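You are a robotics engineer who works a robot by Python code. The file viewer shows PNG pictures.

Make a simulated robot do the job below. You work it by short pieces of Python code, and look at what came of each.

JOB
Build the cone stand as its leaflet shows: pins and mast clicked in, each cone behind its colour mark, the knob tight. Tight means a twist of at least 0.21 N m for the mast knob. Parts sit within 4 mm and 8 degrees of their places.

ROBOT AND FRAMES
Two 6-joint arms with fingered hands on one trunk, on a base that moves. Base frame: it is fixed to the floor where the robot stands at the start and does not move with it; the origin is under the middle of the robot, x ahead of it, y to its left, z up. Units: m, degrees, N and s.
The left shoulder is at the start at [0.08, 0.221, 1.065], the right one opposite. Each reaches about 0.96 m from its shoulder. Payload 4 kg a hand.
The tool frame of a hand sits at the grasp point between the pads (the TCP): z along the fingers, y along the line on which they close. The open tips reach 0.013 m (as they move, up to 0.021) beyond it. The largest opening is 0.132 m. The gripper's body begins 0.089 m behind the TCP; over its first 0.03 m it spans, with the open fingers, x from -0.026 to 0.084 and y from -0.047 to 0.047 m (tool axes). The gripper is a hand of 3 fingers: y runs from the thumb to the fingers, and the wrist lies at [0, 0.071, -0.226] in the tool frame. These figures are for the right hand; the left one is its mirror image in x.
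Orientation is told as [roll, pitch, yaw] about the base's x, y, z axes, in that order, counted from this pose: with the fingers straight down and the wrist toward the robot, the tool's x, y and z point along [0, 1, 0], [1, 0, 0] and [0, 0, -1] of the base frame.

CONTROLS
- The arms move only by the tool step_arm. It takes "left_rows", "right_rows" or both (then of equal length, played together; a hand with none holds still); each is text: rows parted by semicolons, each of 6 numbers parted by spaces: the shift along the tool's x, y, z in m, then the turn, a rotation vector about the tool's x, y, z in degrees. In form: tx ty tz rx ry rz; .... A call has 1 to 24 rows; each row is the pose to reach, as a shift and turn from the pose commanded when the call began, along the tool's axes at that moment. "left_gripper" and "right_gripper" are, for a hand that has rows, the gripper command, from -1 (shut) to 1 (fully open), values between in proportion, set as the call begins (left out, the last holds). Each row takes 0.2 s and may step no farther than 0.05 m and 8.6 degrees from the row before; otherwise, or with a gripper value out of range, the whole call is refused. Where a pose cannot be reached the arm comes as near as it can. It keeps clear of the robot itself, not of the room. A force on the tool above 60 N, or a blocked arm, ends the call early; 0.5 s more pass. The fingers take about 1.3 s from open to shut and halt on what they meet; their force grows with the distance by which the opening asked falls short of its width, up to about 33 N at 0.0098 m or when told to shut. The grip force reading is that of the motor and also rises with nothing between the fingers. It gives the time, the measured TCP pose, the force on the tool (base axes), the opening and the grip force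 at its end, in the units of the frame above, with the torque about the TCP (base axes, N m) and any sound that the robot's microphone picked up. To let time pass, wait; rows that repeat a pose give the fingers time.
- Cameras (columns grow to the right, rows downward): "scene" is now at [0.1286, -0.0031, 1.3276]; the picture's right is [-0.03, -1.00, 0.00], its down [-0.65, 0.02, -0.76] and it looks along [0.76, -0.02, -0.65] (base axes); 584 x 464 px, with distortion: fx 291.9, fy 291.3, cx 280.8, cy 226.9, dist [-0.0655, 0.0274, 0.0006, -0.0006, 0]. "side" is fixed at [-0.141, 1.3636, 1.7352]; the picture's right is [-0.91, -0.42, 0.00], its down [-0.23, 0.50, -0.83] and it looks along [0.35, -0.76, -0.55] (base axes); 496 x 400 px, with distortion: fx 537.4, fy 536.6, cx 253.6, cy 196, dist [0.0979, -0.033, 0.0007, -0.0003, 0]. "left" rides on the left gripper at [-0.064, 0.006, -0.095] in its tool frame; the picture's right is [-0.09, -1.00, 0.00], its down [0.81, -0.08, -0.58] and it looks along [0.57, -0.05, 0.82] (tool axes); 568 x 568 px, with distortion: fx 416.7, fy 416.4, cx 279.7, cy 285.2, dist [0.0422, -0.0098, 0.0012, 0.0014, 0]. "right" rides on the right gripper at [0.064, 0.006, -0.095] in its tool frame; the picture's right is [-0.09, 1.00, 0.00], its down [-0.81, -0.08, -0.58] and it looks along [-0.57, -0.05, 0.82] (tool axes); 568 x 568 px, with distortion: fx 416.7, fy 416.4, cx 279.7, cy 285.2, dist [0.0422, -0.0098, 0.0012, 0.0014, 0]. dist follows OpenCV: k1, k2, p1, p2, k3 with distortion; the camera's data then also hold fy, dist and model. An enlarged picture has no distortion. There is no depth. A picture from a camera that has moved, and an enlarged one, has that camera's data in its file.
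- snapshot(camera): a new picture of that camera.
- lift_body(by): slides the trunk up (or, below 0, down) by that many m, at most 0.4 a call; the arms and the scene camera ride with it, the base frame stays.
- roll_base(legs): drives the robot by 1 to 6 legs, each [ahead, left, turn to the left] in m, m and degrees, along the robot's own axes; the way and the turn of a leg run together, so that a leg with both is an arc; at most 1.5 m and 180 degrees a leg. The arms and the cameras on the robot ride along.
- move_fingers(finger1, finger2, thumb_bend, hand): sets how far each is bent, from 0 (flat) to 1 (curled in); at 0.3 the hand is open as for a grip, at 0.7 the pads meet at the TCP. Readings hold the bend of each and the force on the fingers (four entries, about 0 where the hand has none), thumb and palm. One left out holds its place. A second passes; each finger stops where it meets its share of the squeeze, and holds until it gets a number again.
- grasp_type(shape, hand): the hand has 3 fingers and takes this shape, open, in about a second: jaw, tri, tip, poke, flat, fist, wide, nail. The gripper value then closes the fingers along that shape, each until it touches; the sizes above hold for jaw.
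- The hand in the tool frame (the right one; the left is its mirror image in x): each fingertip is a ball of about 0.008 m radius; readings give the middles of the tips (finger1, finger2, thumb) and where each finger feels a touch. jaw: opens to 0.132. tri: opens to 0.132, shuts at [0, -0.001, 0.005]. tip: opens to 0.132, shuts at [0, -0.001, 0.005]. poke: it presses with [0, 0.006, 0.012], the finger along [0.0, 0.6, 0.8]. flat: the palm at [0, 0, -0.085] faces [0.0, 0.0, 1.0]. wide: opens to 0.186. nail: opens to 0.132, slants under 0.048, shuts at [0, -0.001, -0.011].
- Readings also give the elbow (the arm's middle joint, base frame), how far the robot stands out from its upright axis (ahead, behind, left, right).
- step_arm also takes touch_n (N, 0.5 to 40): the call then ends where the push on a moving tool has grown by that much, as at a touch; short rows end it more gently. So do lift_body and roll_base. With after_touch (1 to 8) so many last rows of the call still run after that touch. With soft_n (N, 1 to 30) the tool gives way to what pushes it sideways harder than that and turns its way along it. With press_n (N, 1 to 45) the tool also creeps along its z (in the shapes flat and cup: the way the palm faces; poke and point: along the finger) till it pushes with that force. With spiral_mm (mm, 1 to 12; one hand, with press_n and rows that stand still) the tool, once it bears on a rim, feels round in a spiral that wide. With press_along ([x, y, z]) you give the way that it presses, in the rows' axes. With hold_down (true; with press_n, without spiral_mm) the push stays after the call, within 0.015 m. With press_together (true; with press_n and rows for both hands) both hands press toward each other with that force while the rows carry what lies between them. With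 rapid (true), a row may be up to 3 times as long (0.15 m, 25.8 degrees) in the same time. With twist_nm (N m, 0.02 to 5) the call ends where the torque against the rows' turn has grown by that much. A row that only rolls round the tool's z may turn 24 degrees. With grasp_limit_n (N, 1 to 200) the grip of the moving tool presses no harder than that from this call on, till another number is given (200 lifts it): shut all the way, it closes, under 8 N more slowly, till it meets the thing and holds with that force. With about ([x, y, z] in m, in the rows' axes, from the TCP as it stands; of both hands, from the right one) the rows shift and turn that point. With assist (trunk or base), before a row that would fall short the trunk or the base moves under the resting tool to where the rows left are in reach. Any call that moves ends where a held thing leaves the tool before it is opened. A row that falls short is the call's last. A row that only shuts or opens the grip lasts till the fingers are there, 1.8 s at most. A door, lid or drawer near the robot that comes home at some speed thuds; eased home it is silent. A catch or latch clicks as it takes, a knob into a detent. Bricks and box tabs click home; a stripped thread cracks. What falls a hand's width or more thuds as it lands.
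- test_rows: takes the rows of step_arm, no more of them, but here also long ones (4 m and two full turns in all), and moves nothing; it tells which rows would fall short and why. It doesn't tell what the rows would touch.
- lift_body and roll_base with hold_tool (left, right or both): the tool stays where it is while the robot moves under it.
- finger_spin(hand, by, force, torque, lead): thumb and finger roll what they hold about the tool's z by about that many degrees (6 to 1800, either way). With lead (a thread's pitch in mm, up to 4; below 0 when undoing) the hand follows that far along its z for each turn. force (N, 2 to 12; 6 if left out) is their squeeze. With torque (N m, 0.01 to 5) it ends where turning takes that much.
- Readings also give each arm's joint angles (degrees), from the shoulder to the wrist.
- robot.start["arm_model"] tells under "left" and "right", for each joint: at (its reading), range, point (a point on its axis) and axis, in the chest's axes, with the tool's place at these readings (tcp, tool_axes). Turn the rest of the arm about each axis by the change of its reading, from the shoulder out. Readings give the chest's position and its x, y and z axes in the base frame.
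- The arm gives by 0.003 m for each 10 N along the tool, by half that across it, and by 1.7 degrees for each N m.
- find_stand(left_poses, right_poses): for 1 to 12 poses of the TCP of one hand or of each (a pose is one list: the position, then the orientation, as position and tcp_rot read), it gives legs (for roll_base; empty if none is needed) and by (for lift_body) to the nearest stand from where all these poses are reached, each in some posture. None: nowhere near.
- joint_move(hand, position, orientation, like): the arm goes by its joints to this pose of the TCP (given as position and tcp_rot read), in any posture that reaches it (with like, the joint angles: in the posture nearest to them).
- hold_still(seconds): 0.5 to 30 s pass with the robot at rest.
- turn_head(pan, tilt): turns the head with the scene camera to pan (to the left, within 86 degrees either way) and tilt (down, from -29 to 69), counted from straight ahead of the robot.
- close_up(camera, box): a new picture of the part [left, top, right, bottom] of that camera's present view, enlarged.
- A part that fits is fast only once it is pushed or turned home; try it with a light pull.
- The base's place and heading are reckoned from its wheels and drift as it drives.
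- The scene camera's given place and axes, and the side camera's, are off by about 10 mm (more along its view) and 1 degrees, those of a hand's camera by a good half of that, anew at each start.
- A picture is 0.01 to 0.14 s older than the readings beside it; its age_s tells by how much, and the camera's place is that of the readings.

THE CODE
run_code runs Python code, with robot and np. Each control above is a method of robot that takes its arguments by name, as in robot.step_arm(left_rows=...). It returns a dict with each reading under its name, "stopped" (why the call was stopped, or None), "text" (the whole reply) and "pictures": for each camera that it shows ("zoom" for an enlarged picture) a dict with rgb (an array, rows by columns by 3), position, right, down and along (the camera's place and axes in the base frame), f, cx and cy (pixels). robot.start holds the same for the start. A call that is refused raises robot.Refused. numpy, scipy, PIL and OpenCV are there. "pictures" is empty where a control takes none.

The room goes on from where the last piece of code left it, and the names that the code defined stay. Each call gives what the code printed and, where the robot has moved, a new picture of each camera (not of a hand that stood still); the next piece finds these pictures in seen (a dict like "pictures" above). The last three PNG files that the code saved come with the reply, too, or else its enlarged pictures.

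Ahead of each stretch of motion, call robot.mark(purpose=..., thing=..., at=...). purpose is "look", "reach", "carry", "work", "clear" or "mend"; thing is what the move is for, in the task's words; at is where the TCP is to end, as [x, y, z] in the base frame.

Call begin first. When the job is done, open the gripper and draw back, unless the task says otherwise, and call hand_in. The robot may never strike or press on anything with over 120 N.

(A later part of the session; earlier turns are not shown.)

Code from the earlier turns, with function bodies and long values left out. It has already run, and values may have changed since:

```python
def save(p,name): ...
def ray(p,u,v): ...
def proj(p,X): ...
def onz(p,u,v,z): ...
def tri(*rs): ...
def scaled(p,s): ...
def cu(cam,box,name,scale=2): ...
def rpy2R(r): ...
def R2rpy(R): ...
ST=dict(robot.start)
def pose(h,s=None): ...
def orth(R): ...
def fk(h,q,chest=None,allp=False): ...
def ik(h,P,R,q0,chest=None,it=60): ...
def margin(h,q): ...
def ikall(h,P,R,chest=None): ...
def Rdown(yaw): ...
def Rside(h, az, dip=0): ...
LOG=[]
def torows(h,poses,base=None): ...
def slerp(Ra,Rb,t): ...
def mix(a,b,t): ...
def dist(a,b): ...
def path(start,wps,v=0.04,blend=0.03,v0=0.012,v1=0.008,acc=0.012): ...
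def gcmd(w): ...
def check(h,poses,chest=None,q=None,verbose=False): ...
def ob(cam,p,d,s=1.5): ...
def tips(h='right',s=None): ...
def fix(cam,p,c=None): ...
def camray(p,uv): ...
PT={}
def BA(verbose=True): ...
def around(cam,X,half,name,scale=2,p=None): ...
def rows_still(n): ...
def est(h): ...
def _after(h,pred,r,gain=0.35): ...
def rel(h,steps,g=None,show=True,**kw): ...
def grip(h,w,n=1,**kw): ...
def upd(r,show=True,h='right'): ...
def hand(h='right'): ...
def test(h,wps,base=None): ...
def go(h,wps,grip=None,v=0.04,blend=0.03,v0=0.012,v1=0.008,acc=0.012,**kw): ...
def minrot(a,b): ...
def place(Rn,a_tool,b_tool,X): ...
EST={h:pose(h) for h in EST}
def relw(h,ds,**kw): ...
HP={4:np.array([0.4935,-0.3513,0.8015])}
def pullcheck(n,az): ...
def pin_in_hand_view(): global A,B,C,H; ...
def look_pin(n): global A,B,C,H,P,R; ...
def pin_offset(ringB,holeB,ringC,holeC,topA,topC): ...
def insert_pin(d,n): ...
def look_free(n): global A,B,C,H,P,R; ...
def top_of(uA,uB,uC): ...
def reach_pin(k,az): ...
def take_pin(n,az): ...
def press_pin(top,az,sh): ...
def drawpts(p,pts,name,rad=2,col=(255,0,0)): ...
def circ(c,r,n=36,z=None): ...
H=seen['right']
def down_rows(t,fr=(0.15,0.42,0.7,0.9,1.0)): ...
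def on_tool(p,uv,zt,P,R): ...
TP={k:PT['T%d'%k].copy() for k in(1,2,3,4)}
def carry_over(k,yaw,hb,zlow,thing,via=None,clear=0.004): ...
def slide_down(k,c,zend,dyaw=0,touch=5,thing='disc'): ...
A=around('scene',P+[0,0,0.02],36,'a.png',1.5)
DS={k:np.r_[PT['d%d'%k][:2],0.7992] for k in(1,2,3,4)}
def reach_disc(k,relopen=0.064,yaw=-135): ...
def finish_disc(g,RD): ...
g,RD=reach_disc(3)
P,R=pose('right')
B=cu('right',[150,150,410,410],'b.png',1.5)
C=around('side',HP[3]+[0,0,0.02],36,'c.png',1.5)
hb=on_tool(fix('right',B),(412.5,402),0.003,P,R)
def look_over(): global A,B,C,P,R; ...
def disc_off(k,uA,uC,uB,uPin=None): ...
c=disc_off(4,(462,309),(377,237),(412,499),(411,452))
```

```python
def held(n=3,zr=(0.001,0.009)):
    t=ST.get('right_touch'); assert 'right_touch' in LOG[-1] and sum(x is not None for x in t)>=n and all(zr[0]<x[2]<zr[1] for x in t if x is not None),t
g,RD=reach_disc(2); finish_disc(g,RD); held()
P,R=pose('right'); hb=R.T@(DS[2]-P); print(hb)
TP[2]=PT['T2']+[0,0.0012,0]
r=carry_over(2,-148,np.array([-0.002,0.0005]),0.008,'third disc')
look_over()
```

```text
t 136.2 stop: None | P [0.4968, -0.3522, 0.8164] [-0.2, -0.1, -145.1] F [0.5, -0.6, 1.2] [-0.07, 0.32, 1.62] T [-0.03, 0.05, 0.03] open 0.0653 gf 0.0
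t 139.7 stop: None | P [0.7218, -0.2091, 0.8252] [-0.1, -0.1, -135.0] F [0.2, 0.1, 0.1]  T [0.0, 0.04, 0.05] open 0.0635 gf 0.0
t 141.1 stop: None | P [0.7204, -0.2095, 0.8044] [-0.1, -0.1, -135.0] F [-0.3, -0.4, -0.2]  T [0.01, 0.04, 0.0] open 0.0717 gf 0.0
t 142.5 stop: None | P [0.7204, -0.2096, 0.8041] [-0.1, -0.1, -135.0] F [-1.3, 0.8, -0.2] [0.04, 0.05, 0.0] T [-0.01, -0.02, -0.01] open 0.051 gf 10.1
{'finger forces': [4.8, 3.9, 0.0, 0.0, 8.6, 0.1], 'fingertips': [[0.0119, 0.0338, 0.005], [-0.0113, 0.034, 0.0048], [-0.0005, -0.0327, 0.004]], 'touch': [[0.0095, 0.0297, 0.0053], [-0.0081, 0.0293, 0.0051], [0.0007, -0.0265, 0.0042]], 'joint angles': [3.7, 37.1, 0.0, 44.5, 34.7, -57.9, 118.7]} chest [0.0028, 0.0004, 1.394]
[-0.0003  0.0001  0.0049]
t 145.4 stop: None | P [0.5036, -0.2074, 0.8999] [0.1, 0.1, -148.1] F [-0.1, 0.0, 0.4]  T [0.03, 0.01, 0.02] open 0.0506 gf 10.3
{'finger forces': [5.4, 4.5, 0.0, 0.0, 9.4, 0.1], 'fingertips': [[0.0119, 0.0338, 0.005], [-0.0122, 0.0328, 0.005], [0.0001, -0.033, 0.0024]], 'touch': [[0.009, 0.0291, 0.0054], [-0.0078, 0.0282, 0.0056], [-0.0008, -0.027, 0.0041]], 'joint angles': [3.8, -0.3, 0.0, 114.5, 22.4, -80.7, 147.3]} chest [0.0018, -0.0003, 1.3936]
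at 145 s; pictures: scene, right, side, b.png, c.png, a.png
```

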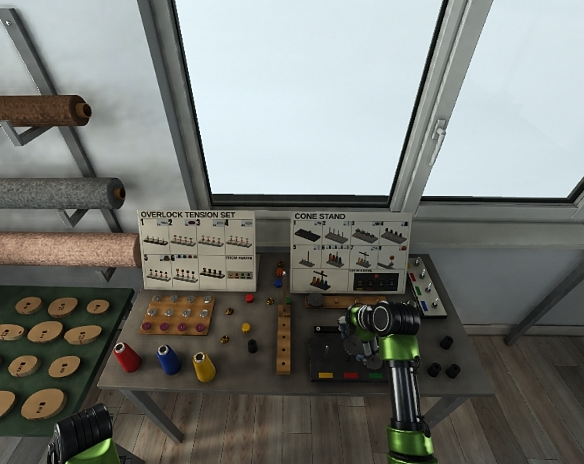

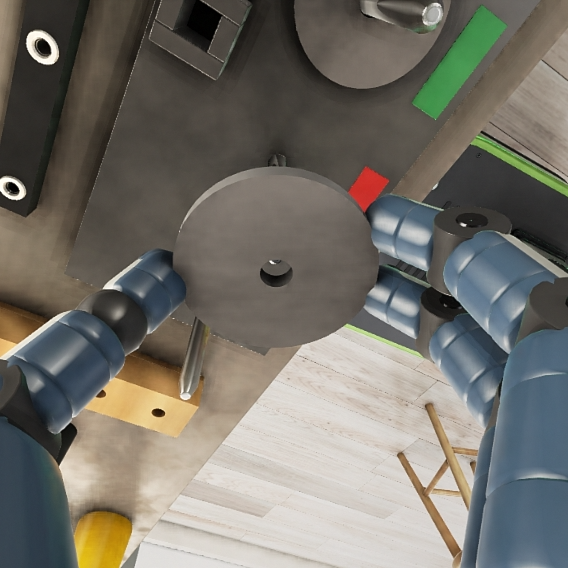

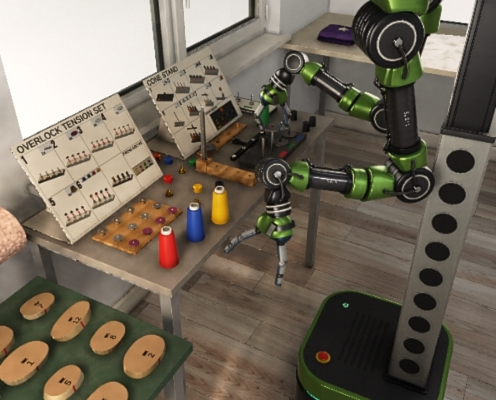

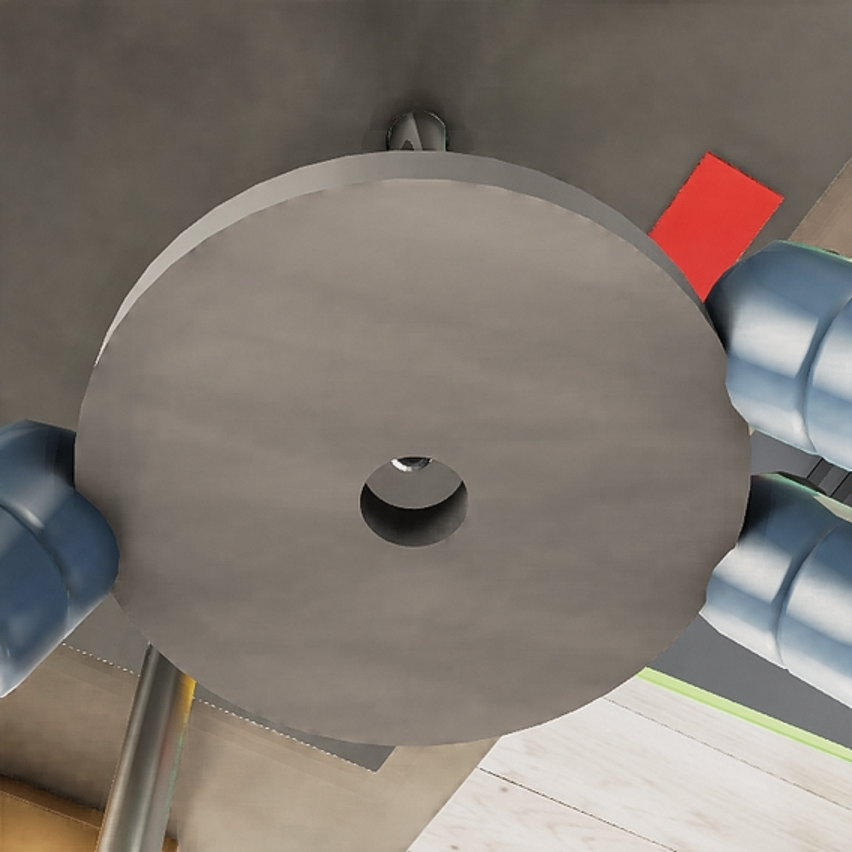

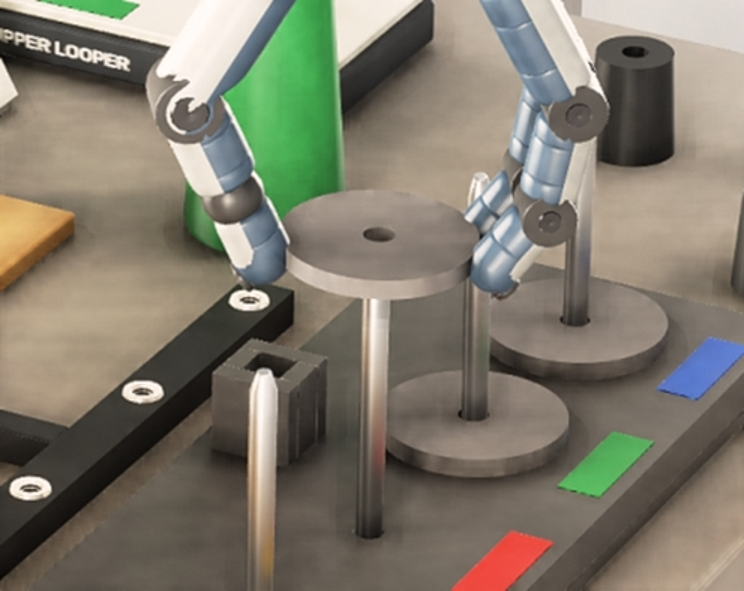

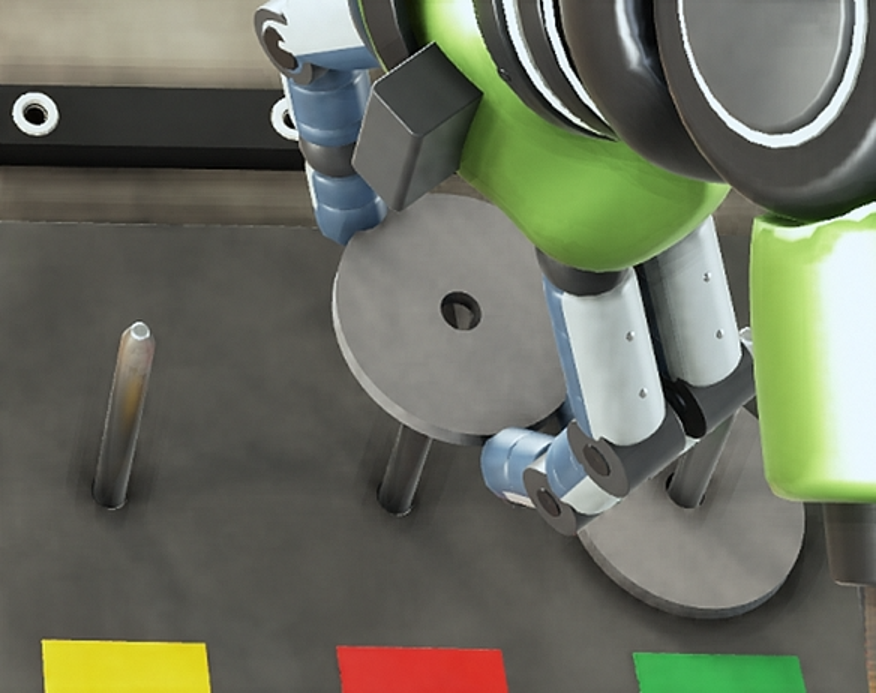

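```python
c=disc_off(2,(461,310),(378,234),(414,502),(411,454)); print(c)
assert np.linalg.norm(c)<0.004
r=slide_down(2,c,0.8165); assert ST['right_position'][2]<0.820
g,RD=reach_disc(1); finish_disc(g,RD); held()
TP[1]=PT['T1']+[0,0.002,0]
r=carry_over(1,-145,np.array([-0.002,0.0005]),0.008,'last disc')
look_over()
```

```text
scene+side [ 0.5034 -0.2098  0.8978] [0.1, 0.1] [-0.0003  0.002  -0.0105]
hand [-0.0003  0.0015 -0.0105]
[-0.0003  0.0018]
t 149.5 stop: None | P [0.5038, -0.2058, 0.8158] [0.1, 0.1, -148.1] F [-0.3, 0.7, 1.8]  T [0.01, -0.07, -0.01] open 0.0503 gf 10.1
{'finger forces': [5.9, 4.8, 0.0, 0.0, 11.1, 0.1], 'fingertips': [[0.0128, 0.0332, 0.0057], [-0.0127, 0.0316, 0.0048], [-0.0001, -0.0335, 0.0042]], 'touch': [[0.009, 0.0293, 0.0067], [-0.0083, 0.0276, 0.005], [0.0003, -0.0293, 0.0062]], 'joint angles': [3.7, -2.8, 0.0, 103.2, 23.9, -67.9, 141.8]} chest [0.0015, 0.0002, 1.3946]
t 151.2 stop: None | P [0.502, -0.2083, 0.8165] [-0.1, -0.2, -148.1] F [-0.1, 0.2, 1.5] [-0.18, 0.39, 1.85] T [-0.07, 0.08, 0.01] open 0.0555 gf 0.1
t 154.6 stop: None | P [0.7244, -0.1348, 0.8258] [0.0, -0.1, -135.2] F [0.3, -0.6, -0.4]  T [0.0, -0.01, -0.05] open 0.0643 gf 0.1
t 155.9 stop: None | P [0.726, -0.1351, 0.8042] [0.1, -0.1, -134.8] F [-0.3, 0.6, -0.4]  T [0.0, 0.0, 0.03] open 0.0714 gf 0.1
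t 157.3 stop: None | P [0.726, -0.1351, 0.8041] [0.0, -0.1, -134.8] F [0.1, 0.3, 0.7] [-0.11, -0.01, 0.09] T [0.0, -0.01, -0.03] open 0.0506 gf 10.4
{'finger forces': [4.5, 4.2, 0.0, 0.1, 8.4, 0.0], 'fingertips': [[0.0117, 0.0339, 0.0044], [-0.0122, 0.0345, 0.0045], [0.0, -0.0332, 0.0033]], 'touch': [[0.0087, 0.0293, 0.0049], [-0.0079, 0.0287, 0.0049], [-0.0002, -0.027, 0.0049]], 'joint angles': [-3.5, 38.5, 0.0, 42.1, 32.2, -53.3, 124.9]} chest [0.0032, 0.0007, 1.3943]
t 160.2 stop: None | P [0.5065, -0.1343, 0.898] [0.1, 0.2, -144.9] F [0.2, -0.2, -0.5]  T [0.0, -0.02, -0.03] open 0.0503 gf 10.1
{'finger forces': [5.4, 5.2, 0.0, 0.0, 10.0, 0.1], 'fingertips': [[0.0115, 0.0326, 0.0051], [-0.0124, 0.0327, 0.0048], [-0.0005, -0.0341, 0.0032]], 'touch': [[0.0091, 0.028, 0.0054], [-0.0079, 0.0281, 0.0055], [0.0002, -0.0273, 0.0034]], 'joint angles': [-7.0, 0.6, 0.0, 113.4, 18.1, -77.8, 153.8]} chest [0.0021, 0.0001, 1.3937]
at 160 s; pictures: scene, right, side, b.png, c.png, a.png
```

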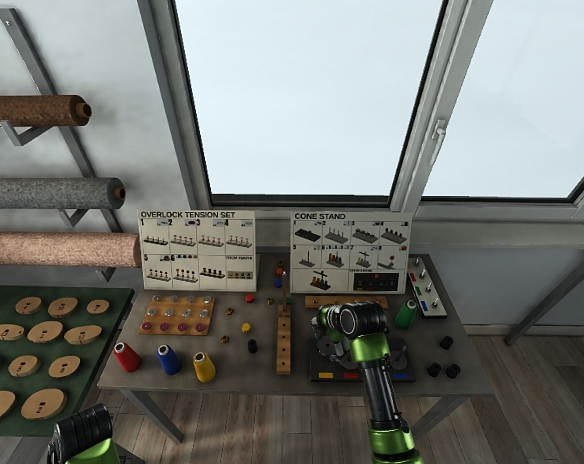

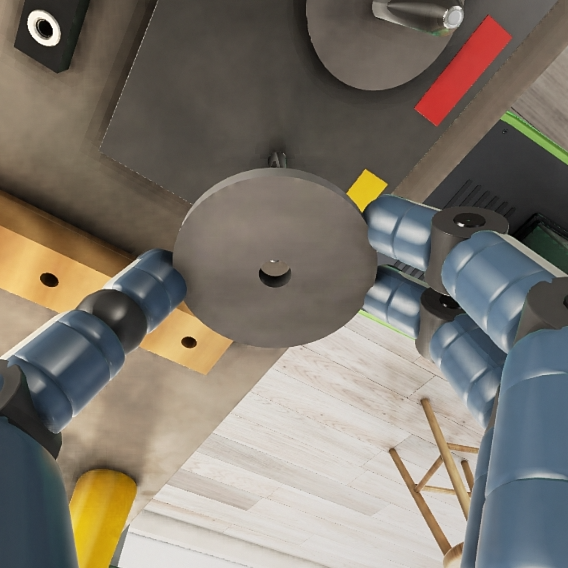

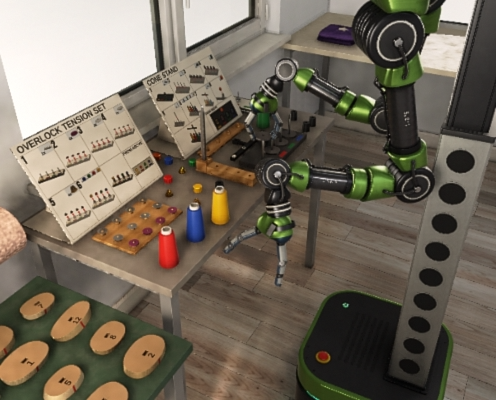

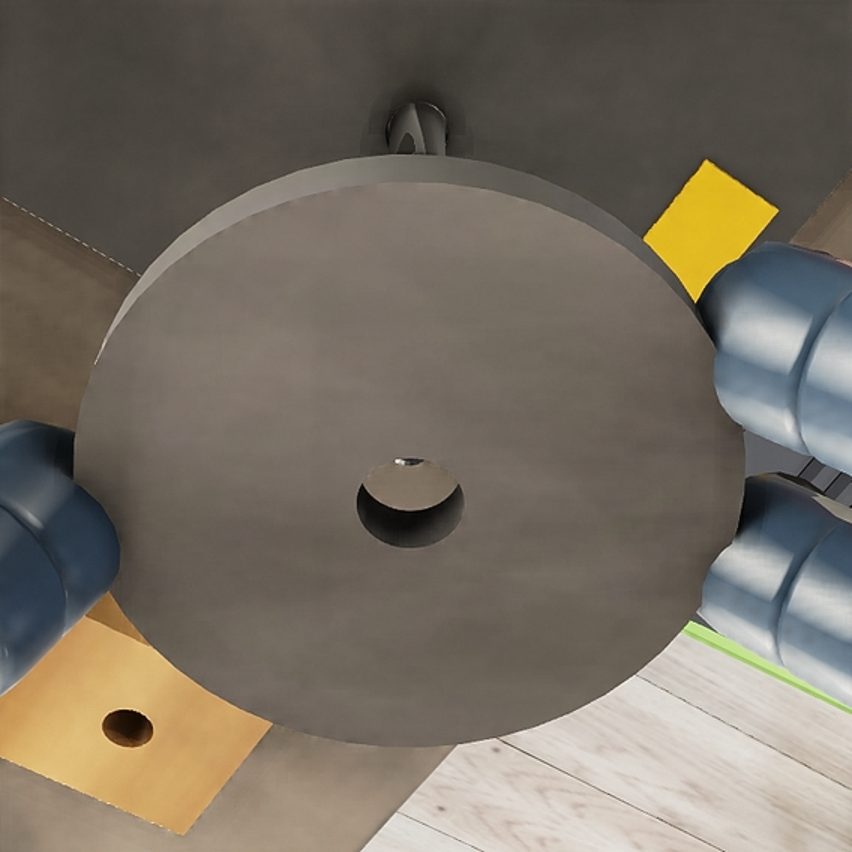

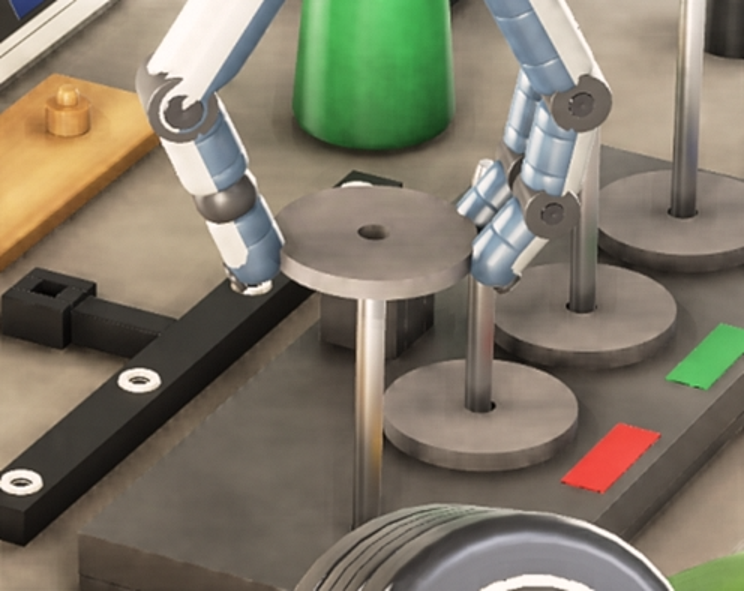

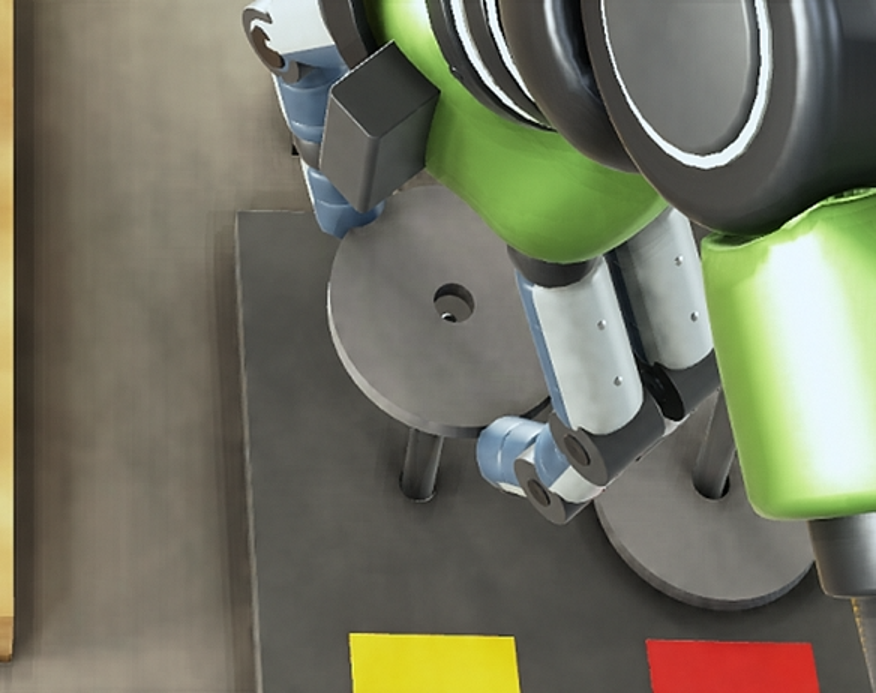

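```python
c=disc_off(1,(453,302),(373,232),(410,503),(406,447)); print(c)
assert np.linalg.norm(c)<0.004
r=slide_down(1,c,0.8178); assert ST['right_position'][2]<0.821
P,R=est('right')
robot.mark(purpose='clear',thing='last disc',at=[P[0],P[1],0.92])
grip('right',0.064,1)
RD=Rdown(-122); g=np.r_[PT['ad_l'][:2],0.809]-RD@np.array([0,0.002,0])
robot.mark(purpose='reach',thing='first adapter',at=g.tolist())
go('right',[(np.r_[P[:2],0.925],R),(np.array([0.535,0.04,0.90]),RD),(g+[0,0,0.06],RD),(g+[0,0,0.03],RD)],blend=[0.022,0.04,0.02],v=0.045,v0=0.012,acc=0.01,v1=0.006)
P,R=pose('right')
B=cu('right',[150,100,410,360],'b.png',1.5); C=around('side',HP[2]+[0,0,0.02],41,'c.png',1.5)
```

```text
scene+side [ 0.5063 -0.1359  0.897 ] [0.1, 0.1] [ 0.0001  0.0006 -0.0096]
hand [ 0.0005  0.0002 -0.0097]
[0.0003 0.0004]
t 164.1 stop: None | P [0.5076, -0.1381, 0.8194] [0.1, 0.3, -144.9] F [-0.2, 2.4, 1.4]  T [0.01, 0.01, -0.01] open 0.0507 gf 9.9
{'finger forces': [4.8, 5.5, 0.0, 0.0, 10.8, 0.0], 'fingertips': [[0.0115, 0.0326, 0.0051], [-0.0124, 0.0327, 0.0048], [-0.0005, -0.0341, 0.0032]], 'touch': [[0.0088, 0.0279, 0.0048], [-0.0078, 0.0285, 0.0049], [-0.0001, -0.0277, 0.0039]], 'joint angles': [-6.5, -1.6, 0.0, 102.3, 20.0, -65.4, 148.7]} chest [0.0017, 0.0006, 1.3938]
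t 165.2 stop: None | P [0.5078, -0.1382, 0.8176] [0.1, 0.3, -144.9] F [0.7, 0.5, -0.3] [-0.15, 1.03, 0.85] T [-0.04, 0.0, 0.0] open 0.0632 gf 0.0
t 168.1 stop: None | P [0.563, 0.0829, 0.8382] [0.1, 0.0, -122.1] F [-0.5, 0.5, -0.1]  T [0.02, 0.0, -0.02] open 0.0634 gf 0.0
at 168 s; pictures: scene, right, side, b.png, c.png
```

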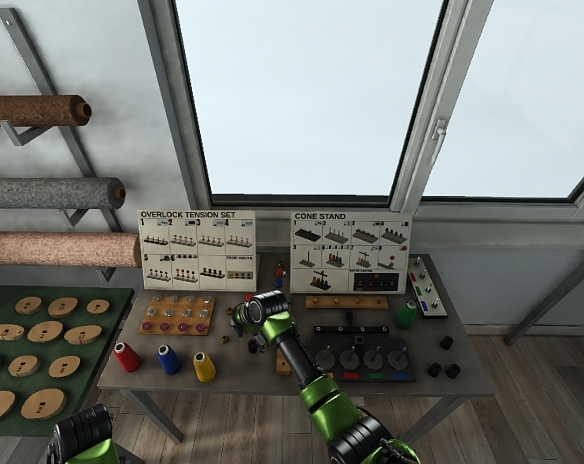

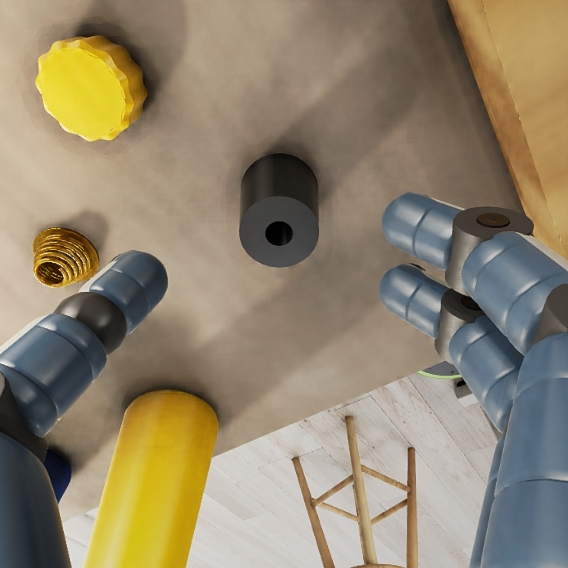

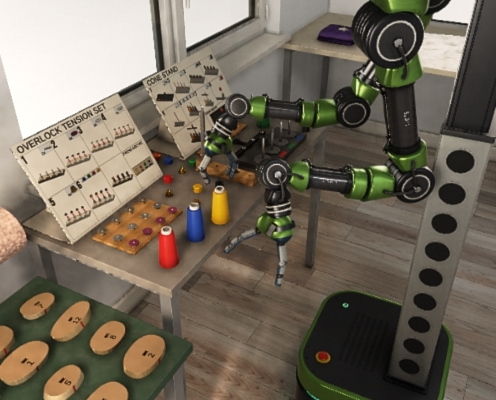

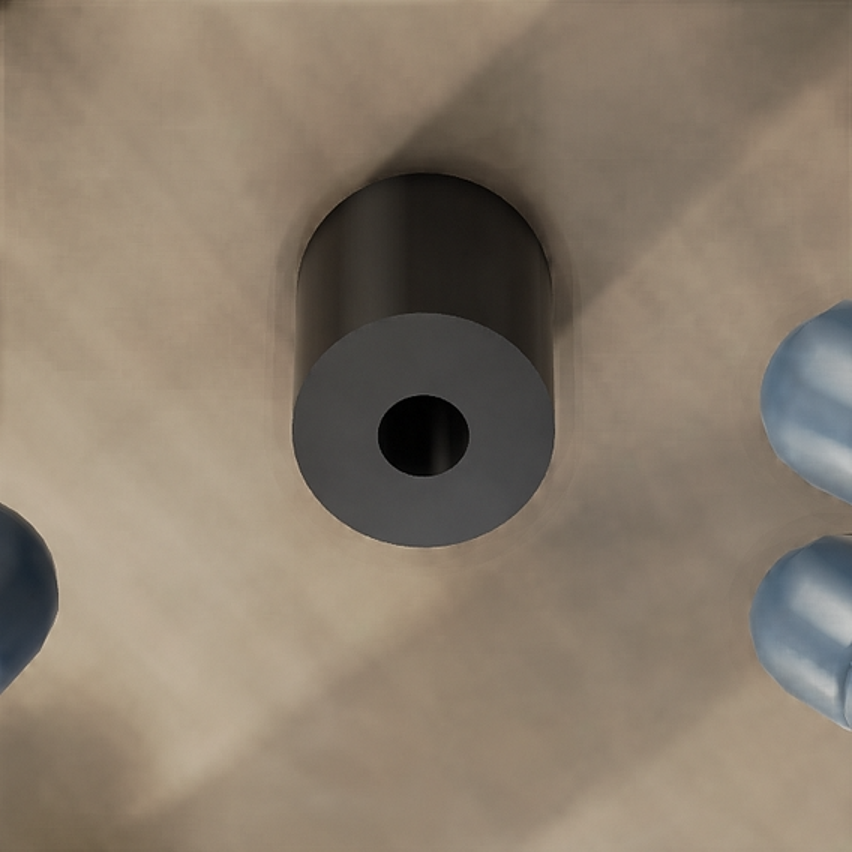

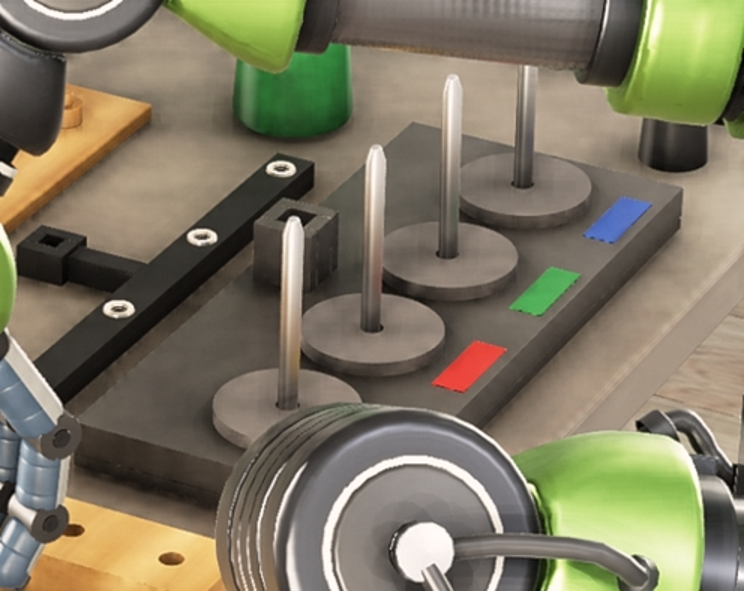

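```python
Bf=fix('right',B)
X=onz(Bf,423.5,435.5,0.8146); a=R.T@(X-P); print(X,a,'top dia',np.linalg.norm(onz(Bf,293,432,0.8146)-onz(Bf,555,432,0.8146)),'hole',np.linalg.norm(onz(Bf,378,436,0.8146)-onz(Bf,469,436,0.8146)))
print('bottom front',np.linalg.norm((onz(Bf,424,173,0.782)-X)[:2]),np.linalg.norm(onz(Bf,297,285,0.782)-onz(Bf,552,285,0.782)))
t=a-np.array([0,0.002,-0.0055]); print(t)
r=rel('right',down_rows(t),g=0.042)
r=grip('right',0,1,grasp_limit_n=8); hand()
P,R=pose('right')
B=cu('right',[150,150,410,410],'b.png',1.5); C=around('side',P,30,'c.png',1.5)
```

```text
[0.5615 0.0812 0.8146] [-0.0004  0.0022  0.0236] top dia 0.026624729501221737 hole 0.00926484913089802
bottom front 0.016507003999445685 0.03060150995178784
[-0.0004  0.0002  0.0291]
t 170.4 stop: None | P [0.562, 0.0812, 0.8092] [0.1, 0.1, -122.1] F [-0.4, 0.5, -0.2]  T [-0.01, 0.01, 0.03] open 0.0416 gf 0.1
t 171.8 stop: None | P [0.5621, 0.0811, 0.8092] [0.1, 0.0, -122.1] F [-0.1, -0.6, -0.1] [-0.03, -0.07, 0.11] T [0.0, -0.02, -0.01] open 0.0205 gf 7.8
{'finger forces': [3.4, 3.1, 0.0, 0.0, 6.3, 0.1], 'fingertips': [[0.0122, 0.0184, 0.0053], [-0.0122, 0.0141, 0.0047], [0.0003, -0.0178, 0.0033]], 'touch': [[0.0075, 0.0138, 0.0049], [-0.0068, 0.0118, 0.0055], [-0.0005, -0.0115, 0.0031]], 'joint angles': [-28.6, 19.4, 0.0, 74.1, 21.5, -59.0, 145.2]} chest [0.0019, 0.0009, 1.3933]
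at 172 s; pictures: scene, right, side, b.png, c.png
```

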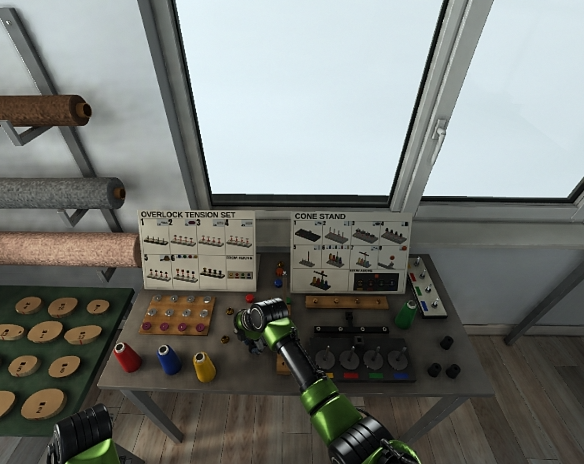

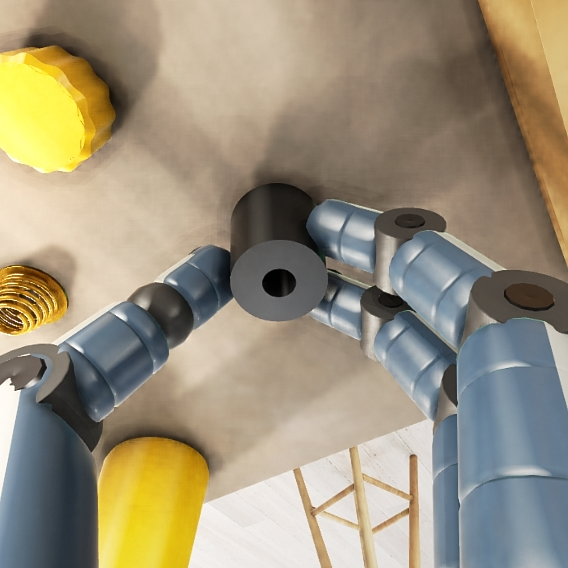

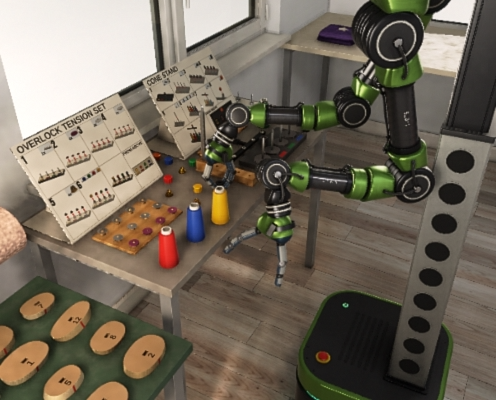

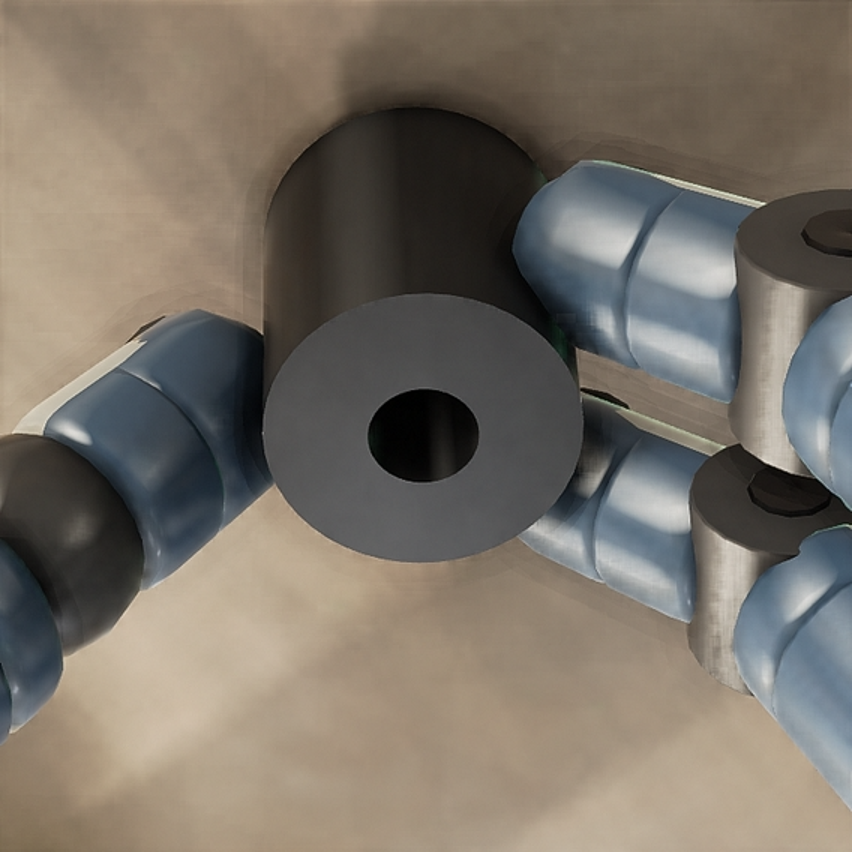

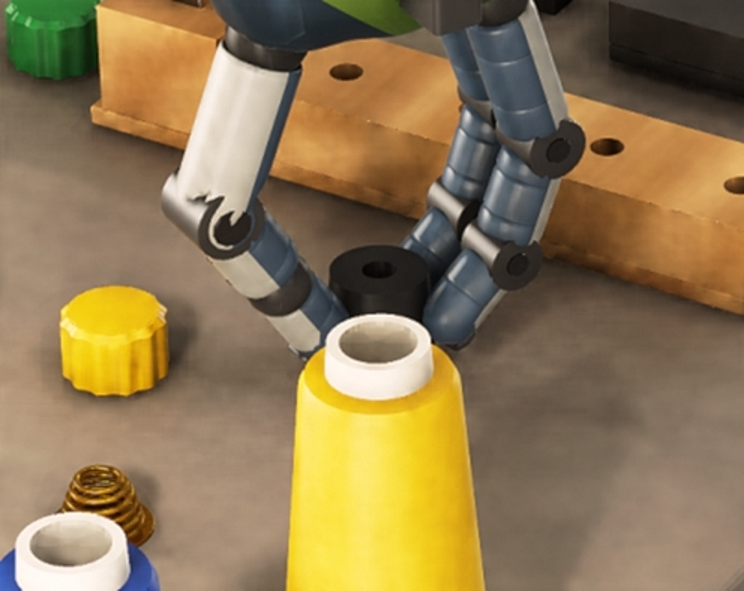

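```python
hb=on_tool(fix('right',B),(423.5,435),-0.0054,P,R); print(hb)
TP[1]=PT['T1']+[0,0.0005,0]
r=carry_over(1,-130,hb,0.0272,'first adapter')
def look_over():
    global P,R,A,B,C
    P,R=pose('right')
    B=cu('right',[150,100,410,360],'b.png',1.5); C=around('side',P-[0,0,0.025],24,'c.png',1.5);A=around('scene',P-[0,0,0.025],30,'a.png',1.5)
look_over()
```

```text
[ 0.0001  0.001  -0.0054]
t 175.6 stop: None | P [0.5078, -0.134, 0.9192] [0.1, 0.0, -129.8] F [0.1, 0.6, 0.8]  T [0.0, 0.0, -0.02] open 0.0199 gf 8.5
{'finger forces': [4.5, 3.2, 0.0, 0.1, 6.9, 0.0], 'fingertips': [[0.0113, 0.0179, 0.0052], [-0.0122, 0.0141, 0.0047], [0.0003, -0.0178, 0.0033]], 'touch': [[0.008, 0.0124, 0.0045], [-0.0069, 0.0114, 0.0061], [-0.0006, -0.0118, 0.0029]], 'joint angles': [-4.9, 3.5, 0.0, 113.6, 27.2, -86.8, 140.5]} chest [0.0027, -0.0001, 1.3931]
at 176 s; pictures: scene, right, side, b.png, c.png, a.png
```

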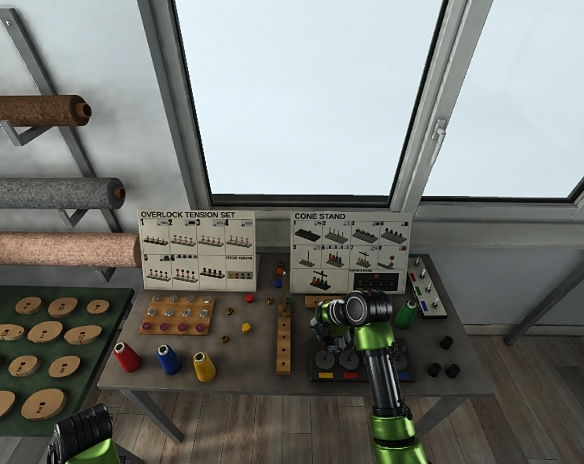

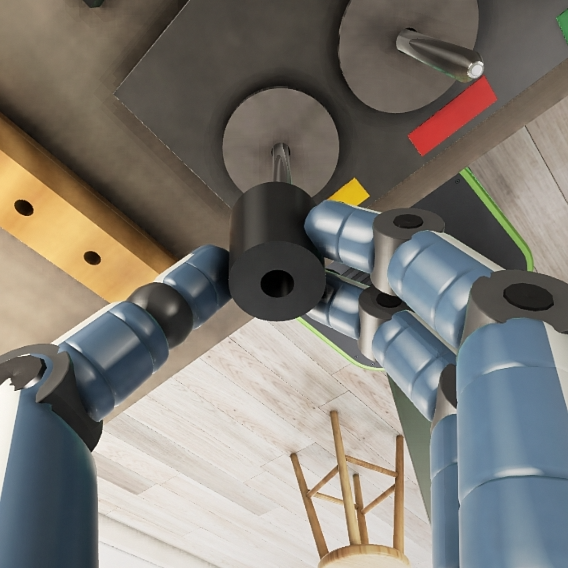

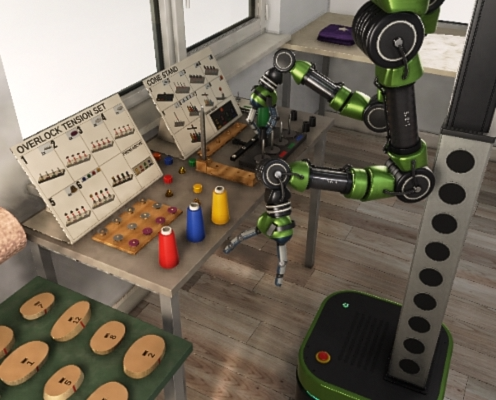

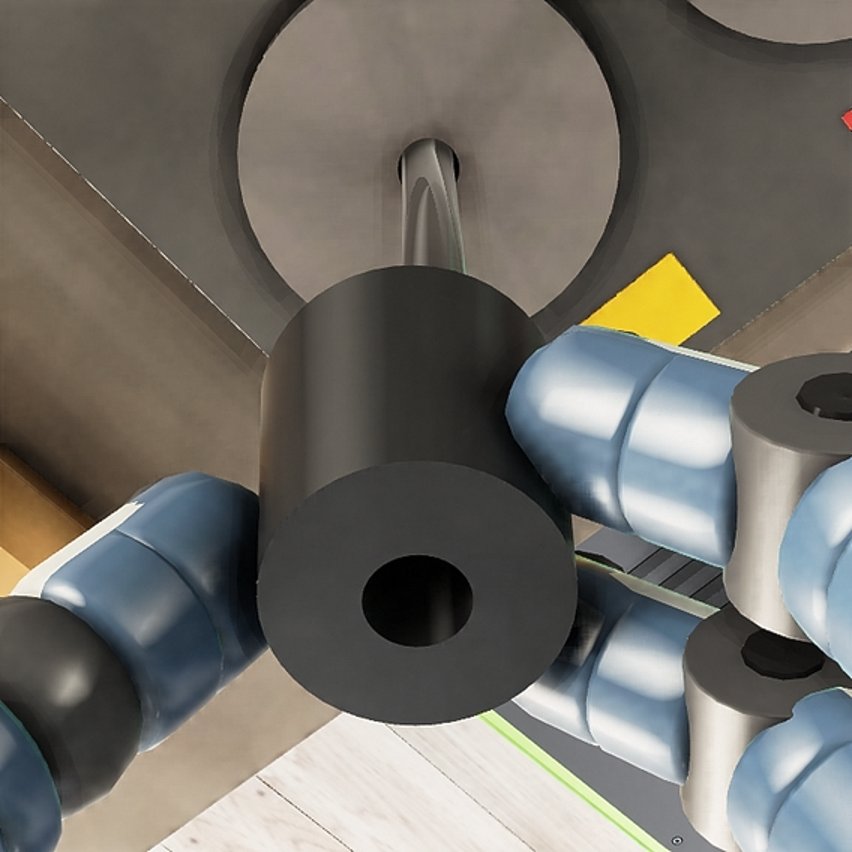

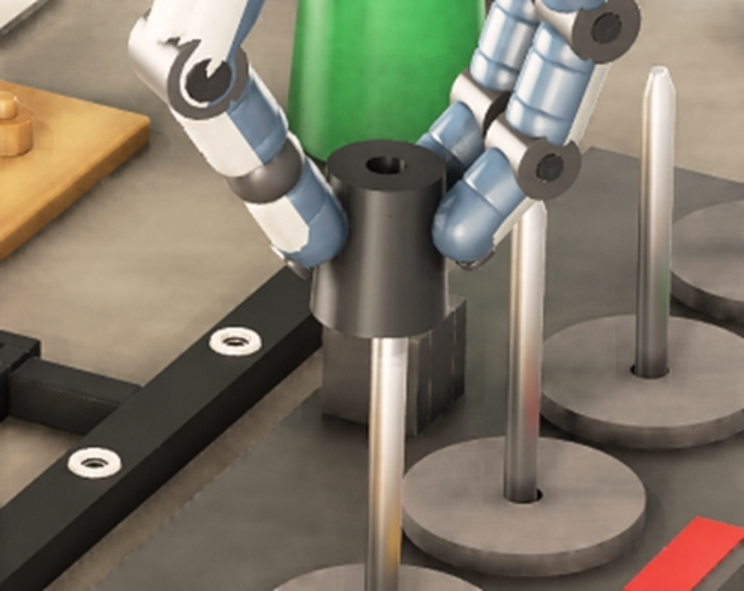

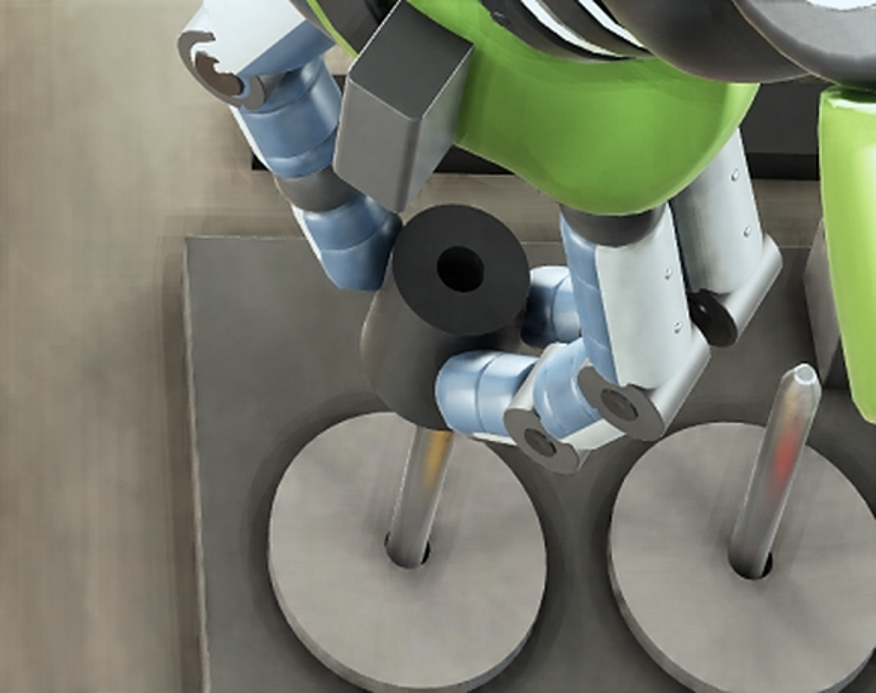

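```python
Xd,e=tri(ray(fix('scene',A),460,269),ray(fix('side',C),387,165)); print(Xd,e,PT['T1']-Xd)
r=slide_down(1,(-0.0014,-0.0014),0.8325,thing='first adapter',touch=4)
look_over()
```

```text
[ 0.5077 -0.1369  0.9238] [0.1, 0.1] [-0.0013  0.0016 -0.0365]
t 179.9 stop: stopped in row 11 (right hand): the force on the tool changed by as much as was asked; the commanded pose now lies on the row's line, as far along as the tool got | P [0.5069, -0.1368, 0.8376] [0.0, 0.1, -129.8] F [-0.5, 2.7, 0.4]  T [0.02, 0.0, 0.07] open 0.0202 gf 8.1
    {'stopped in row 11 (right hand)': "the force on the tool changed by as much as was asked; the commanded pose now lies on the row's line, as far along as the tool got"}
{'finger forces': [4.1, 4.0, 0.0, 0.0, 8.3, 0.1], 'fingertips': [[0.0127, 0.0167, 0.0044], [-0.0117, 0.0142, 0.0055], [0.0004, -0.0193, 0.0041]], 'touch': [[0.0076, 0.0132, 0.0049], [-0.0073, 0.0106, 0.005], [-0.0013, -0.0123, 0.0042]], 'joint angles': [-4.4, 0.2, 0.0, 103.4, 28.5, -75.1, 133.8]} chest [0.0027, 0.0003, 1.3931]
at 180 s; pictures: scene, right, side, b.png, c.png, a.png
```

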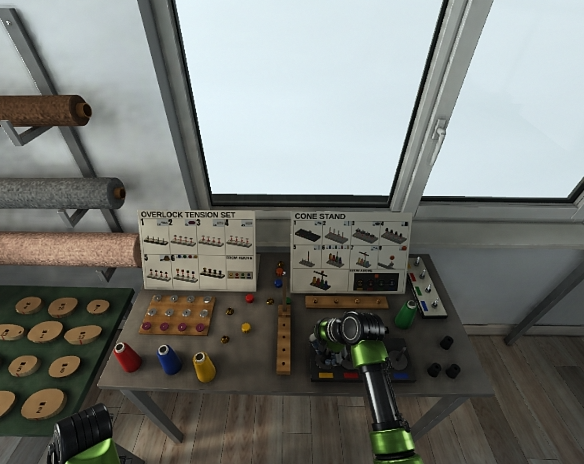

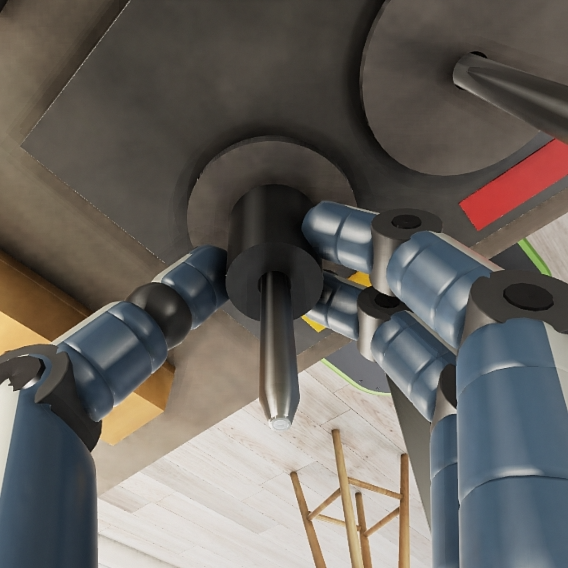

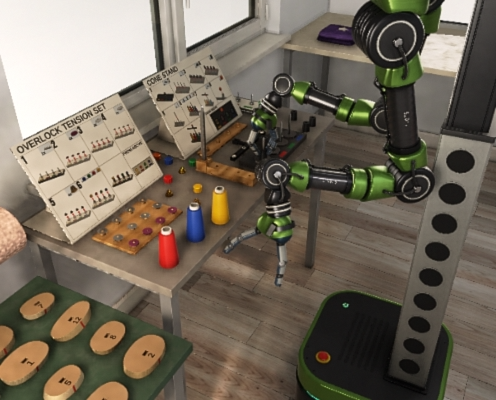

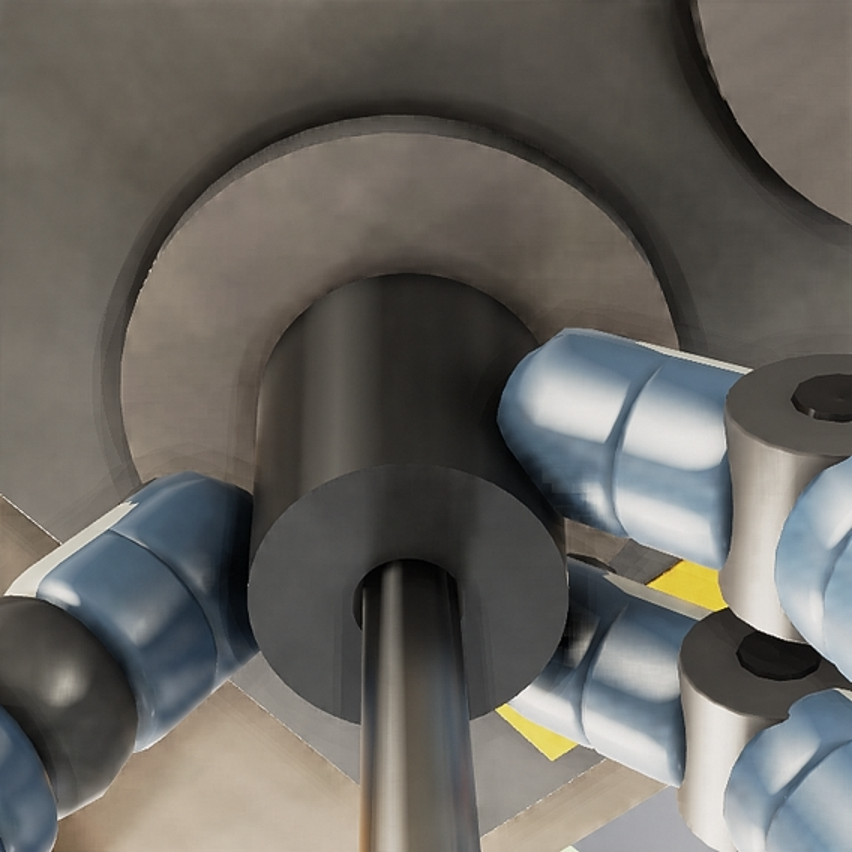

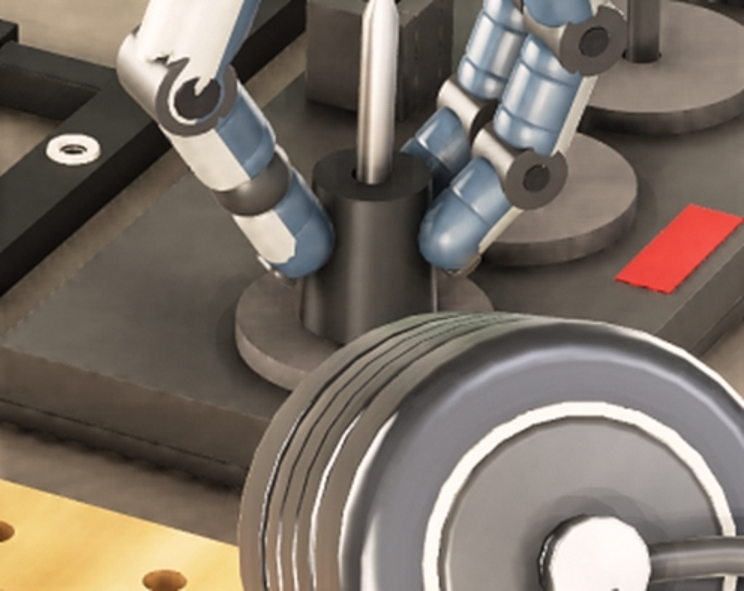

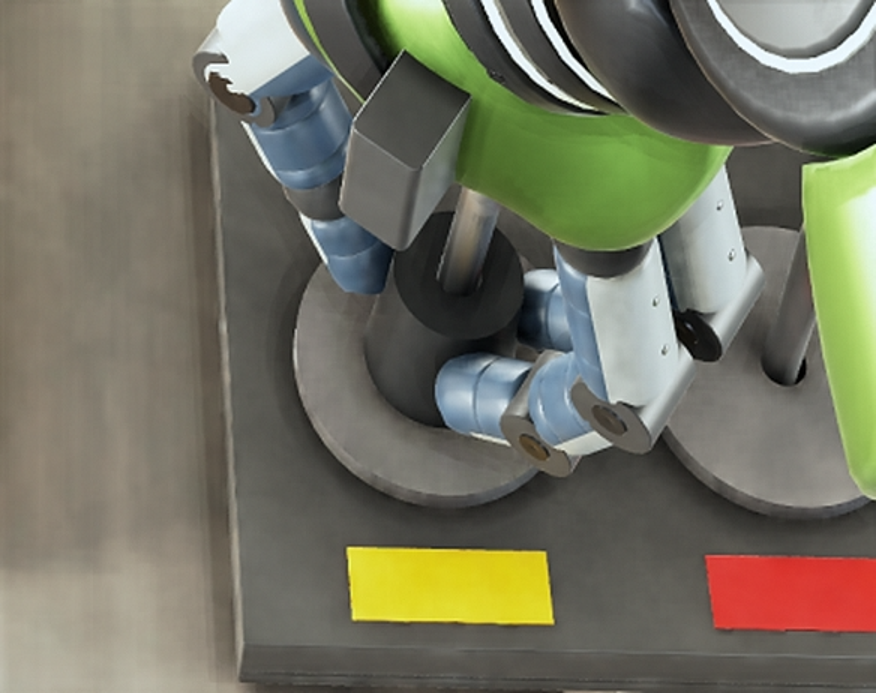

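```python
def reach_ad(n,yaw):
    P,R=est('right'); RD=Rdown(yaw)
    robot.mark(purpose='clear',thing='adapter',at=[P[0],P[1],0.92])
    grip('right',0.044,1,show=False)
    g=np.r_[PT[n][:2],0.809]-RD@np.array([0,0.002,0])
    robot.mark(purpose='reach',thing='adapter',at=g.tolist())
    go('right',[(np.r_[P[:2],0.925],R),(np.r_[g[:2]*0.9+P[:2]*0.1,0.92],RD),(g+[0,0,0.06],RD),(g+[0,0,0.03],RD)],blend=[0.022,0.035,0.02],v=0.045,v0=0.012,acc=0.01,v1=0.006)
    global B,H
    H=robot.snapshot(camera='right')['pictures']['right']
    B=cu('right',[150,100,410,360],'b.png',1.5)
reach_ad('adC',-160); P,R=pose('right')
C=around('side',HP[2]+[0,0,0.02],41,'c.png',1.5)
```

```text
t 184.4 stop: None | P [0.4654, -0.4557, 0.8373] [-0.2, -0.2, -160.2] F [-0.2, -0.3, 0.6]  T [0.0, 0.01, 0.0] open 0.0439 gf 0.0
at 184 s; pictures: scene, right, side, b.png, c.png
```

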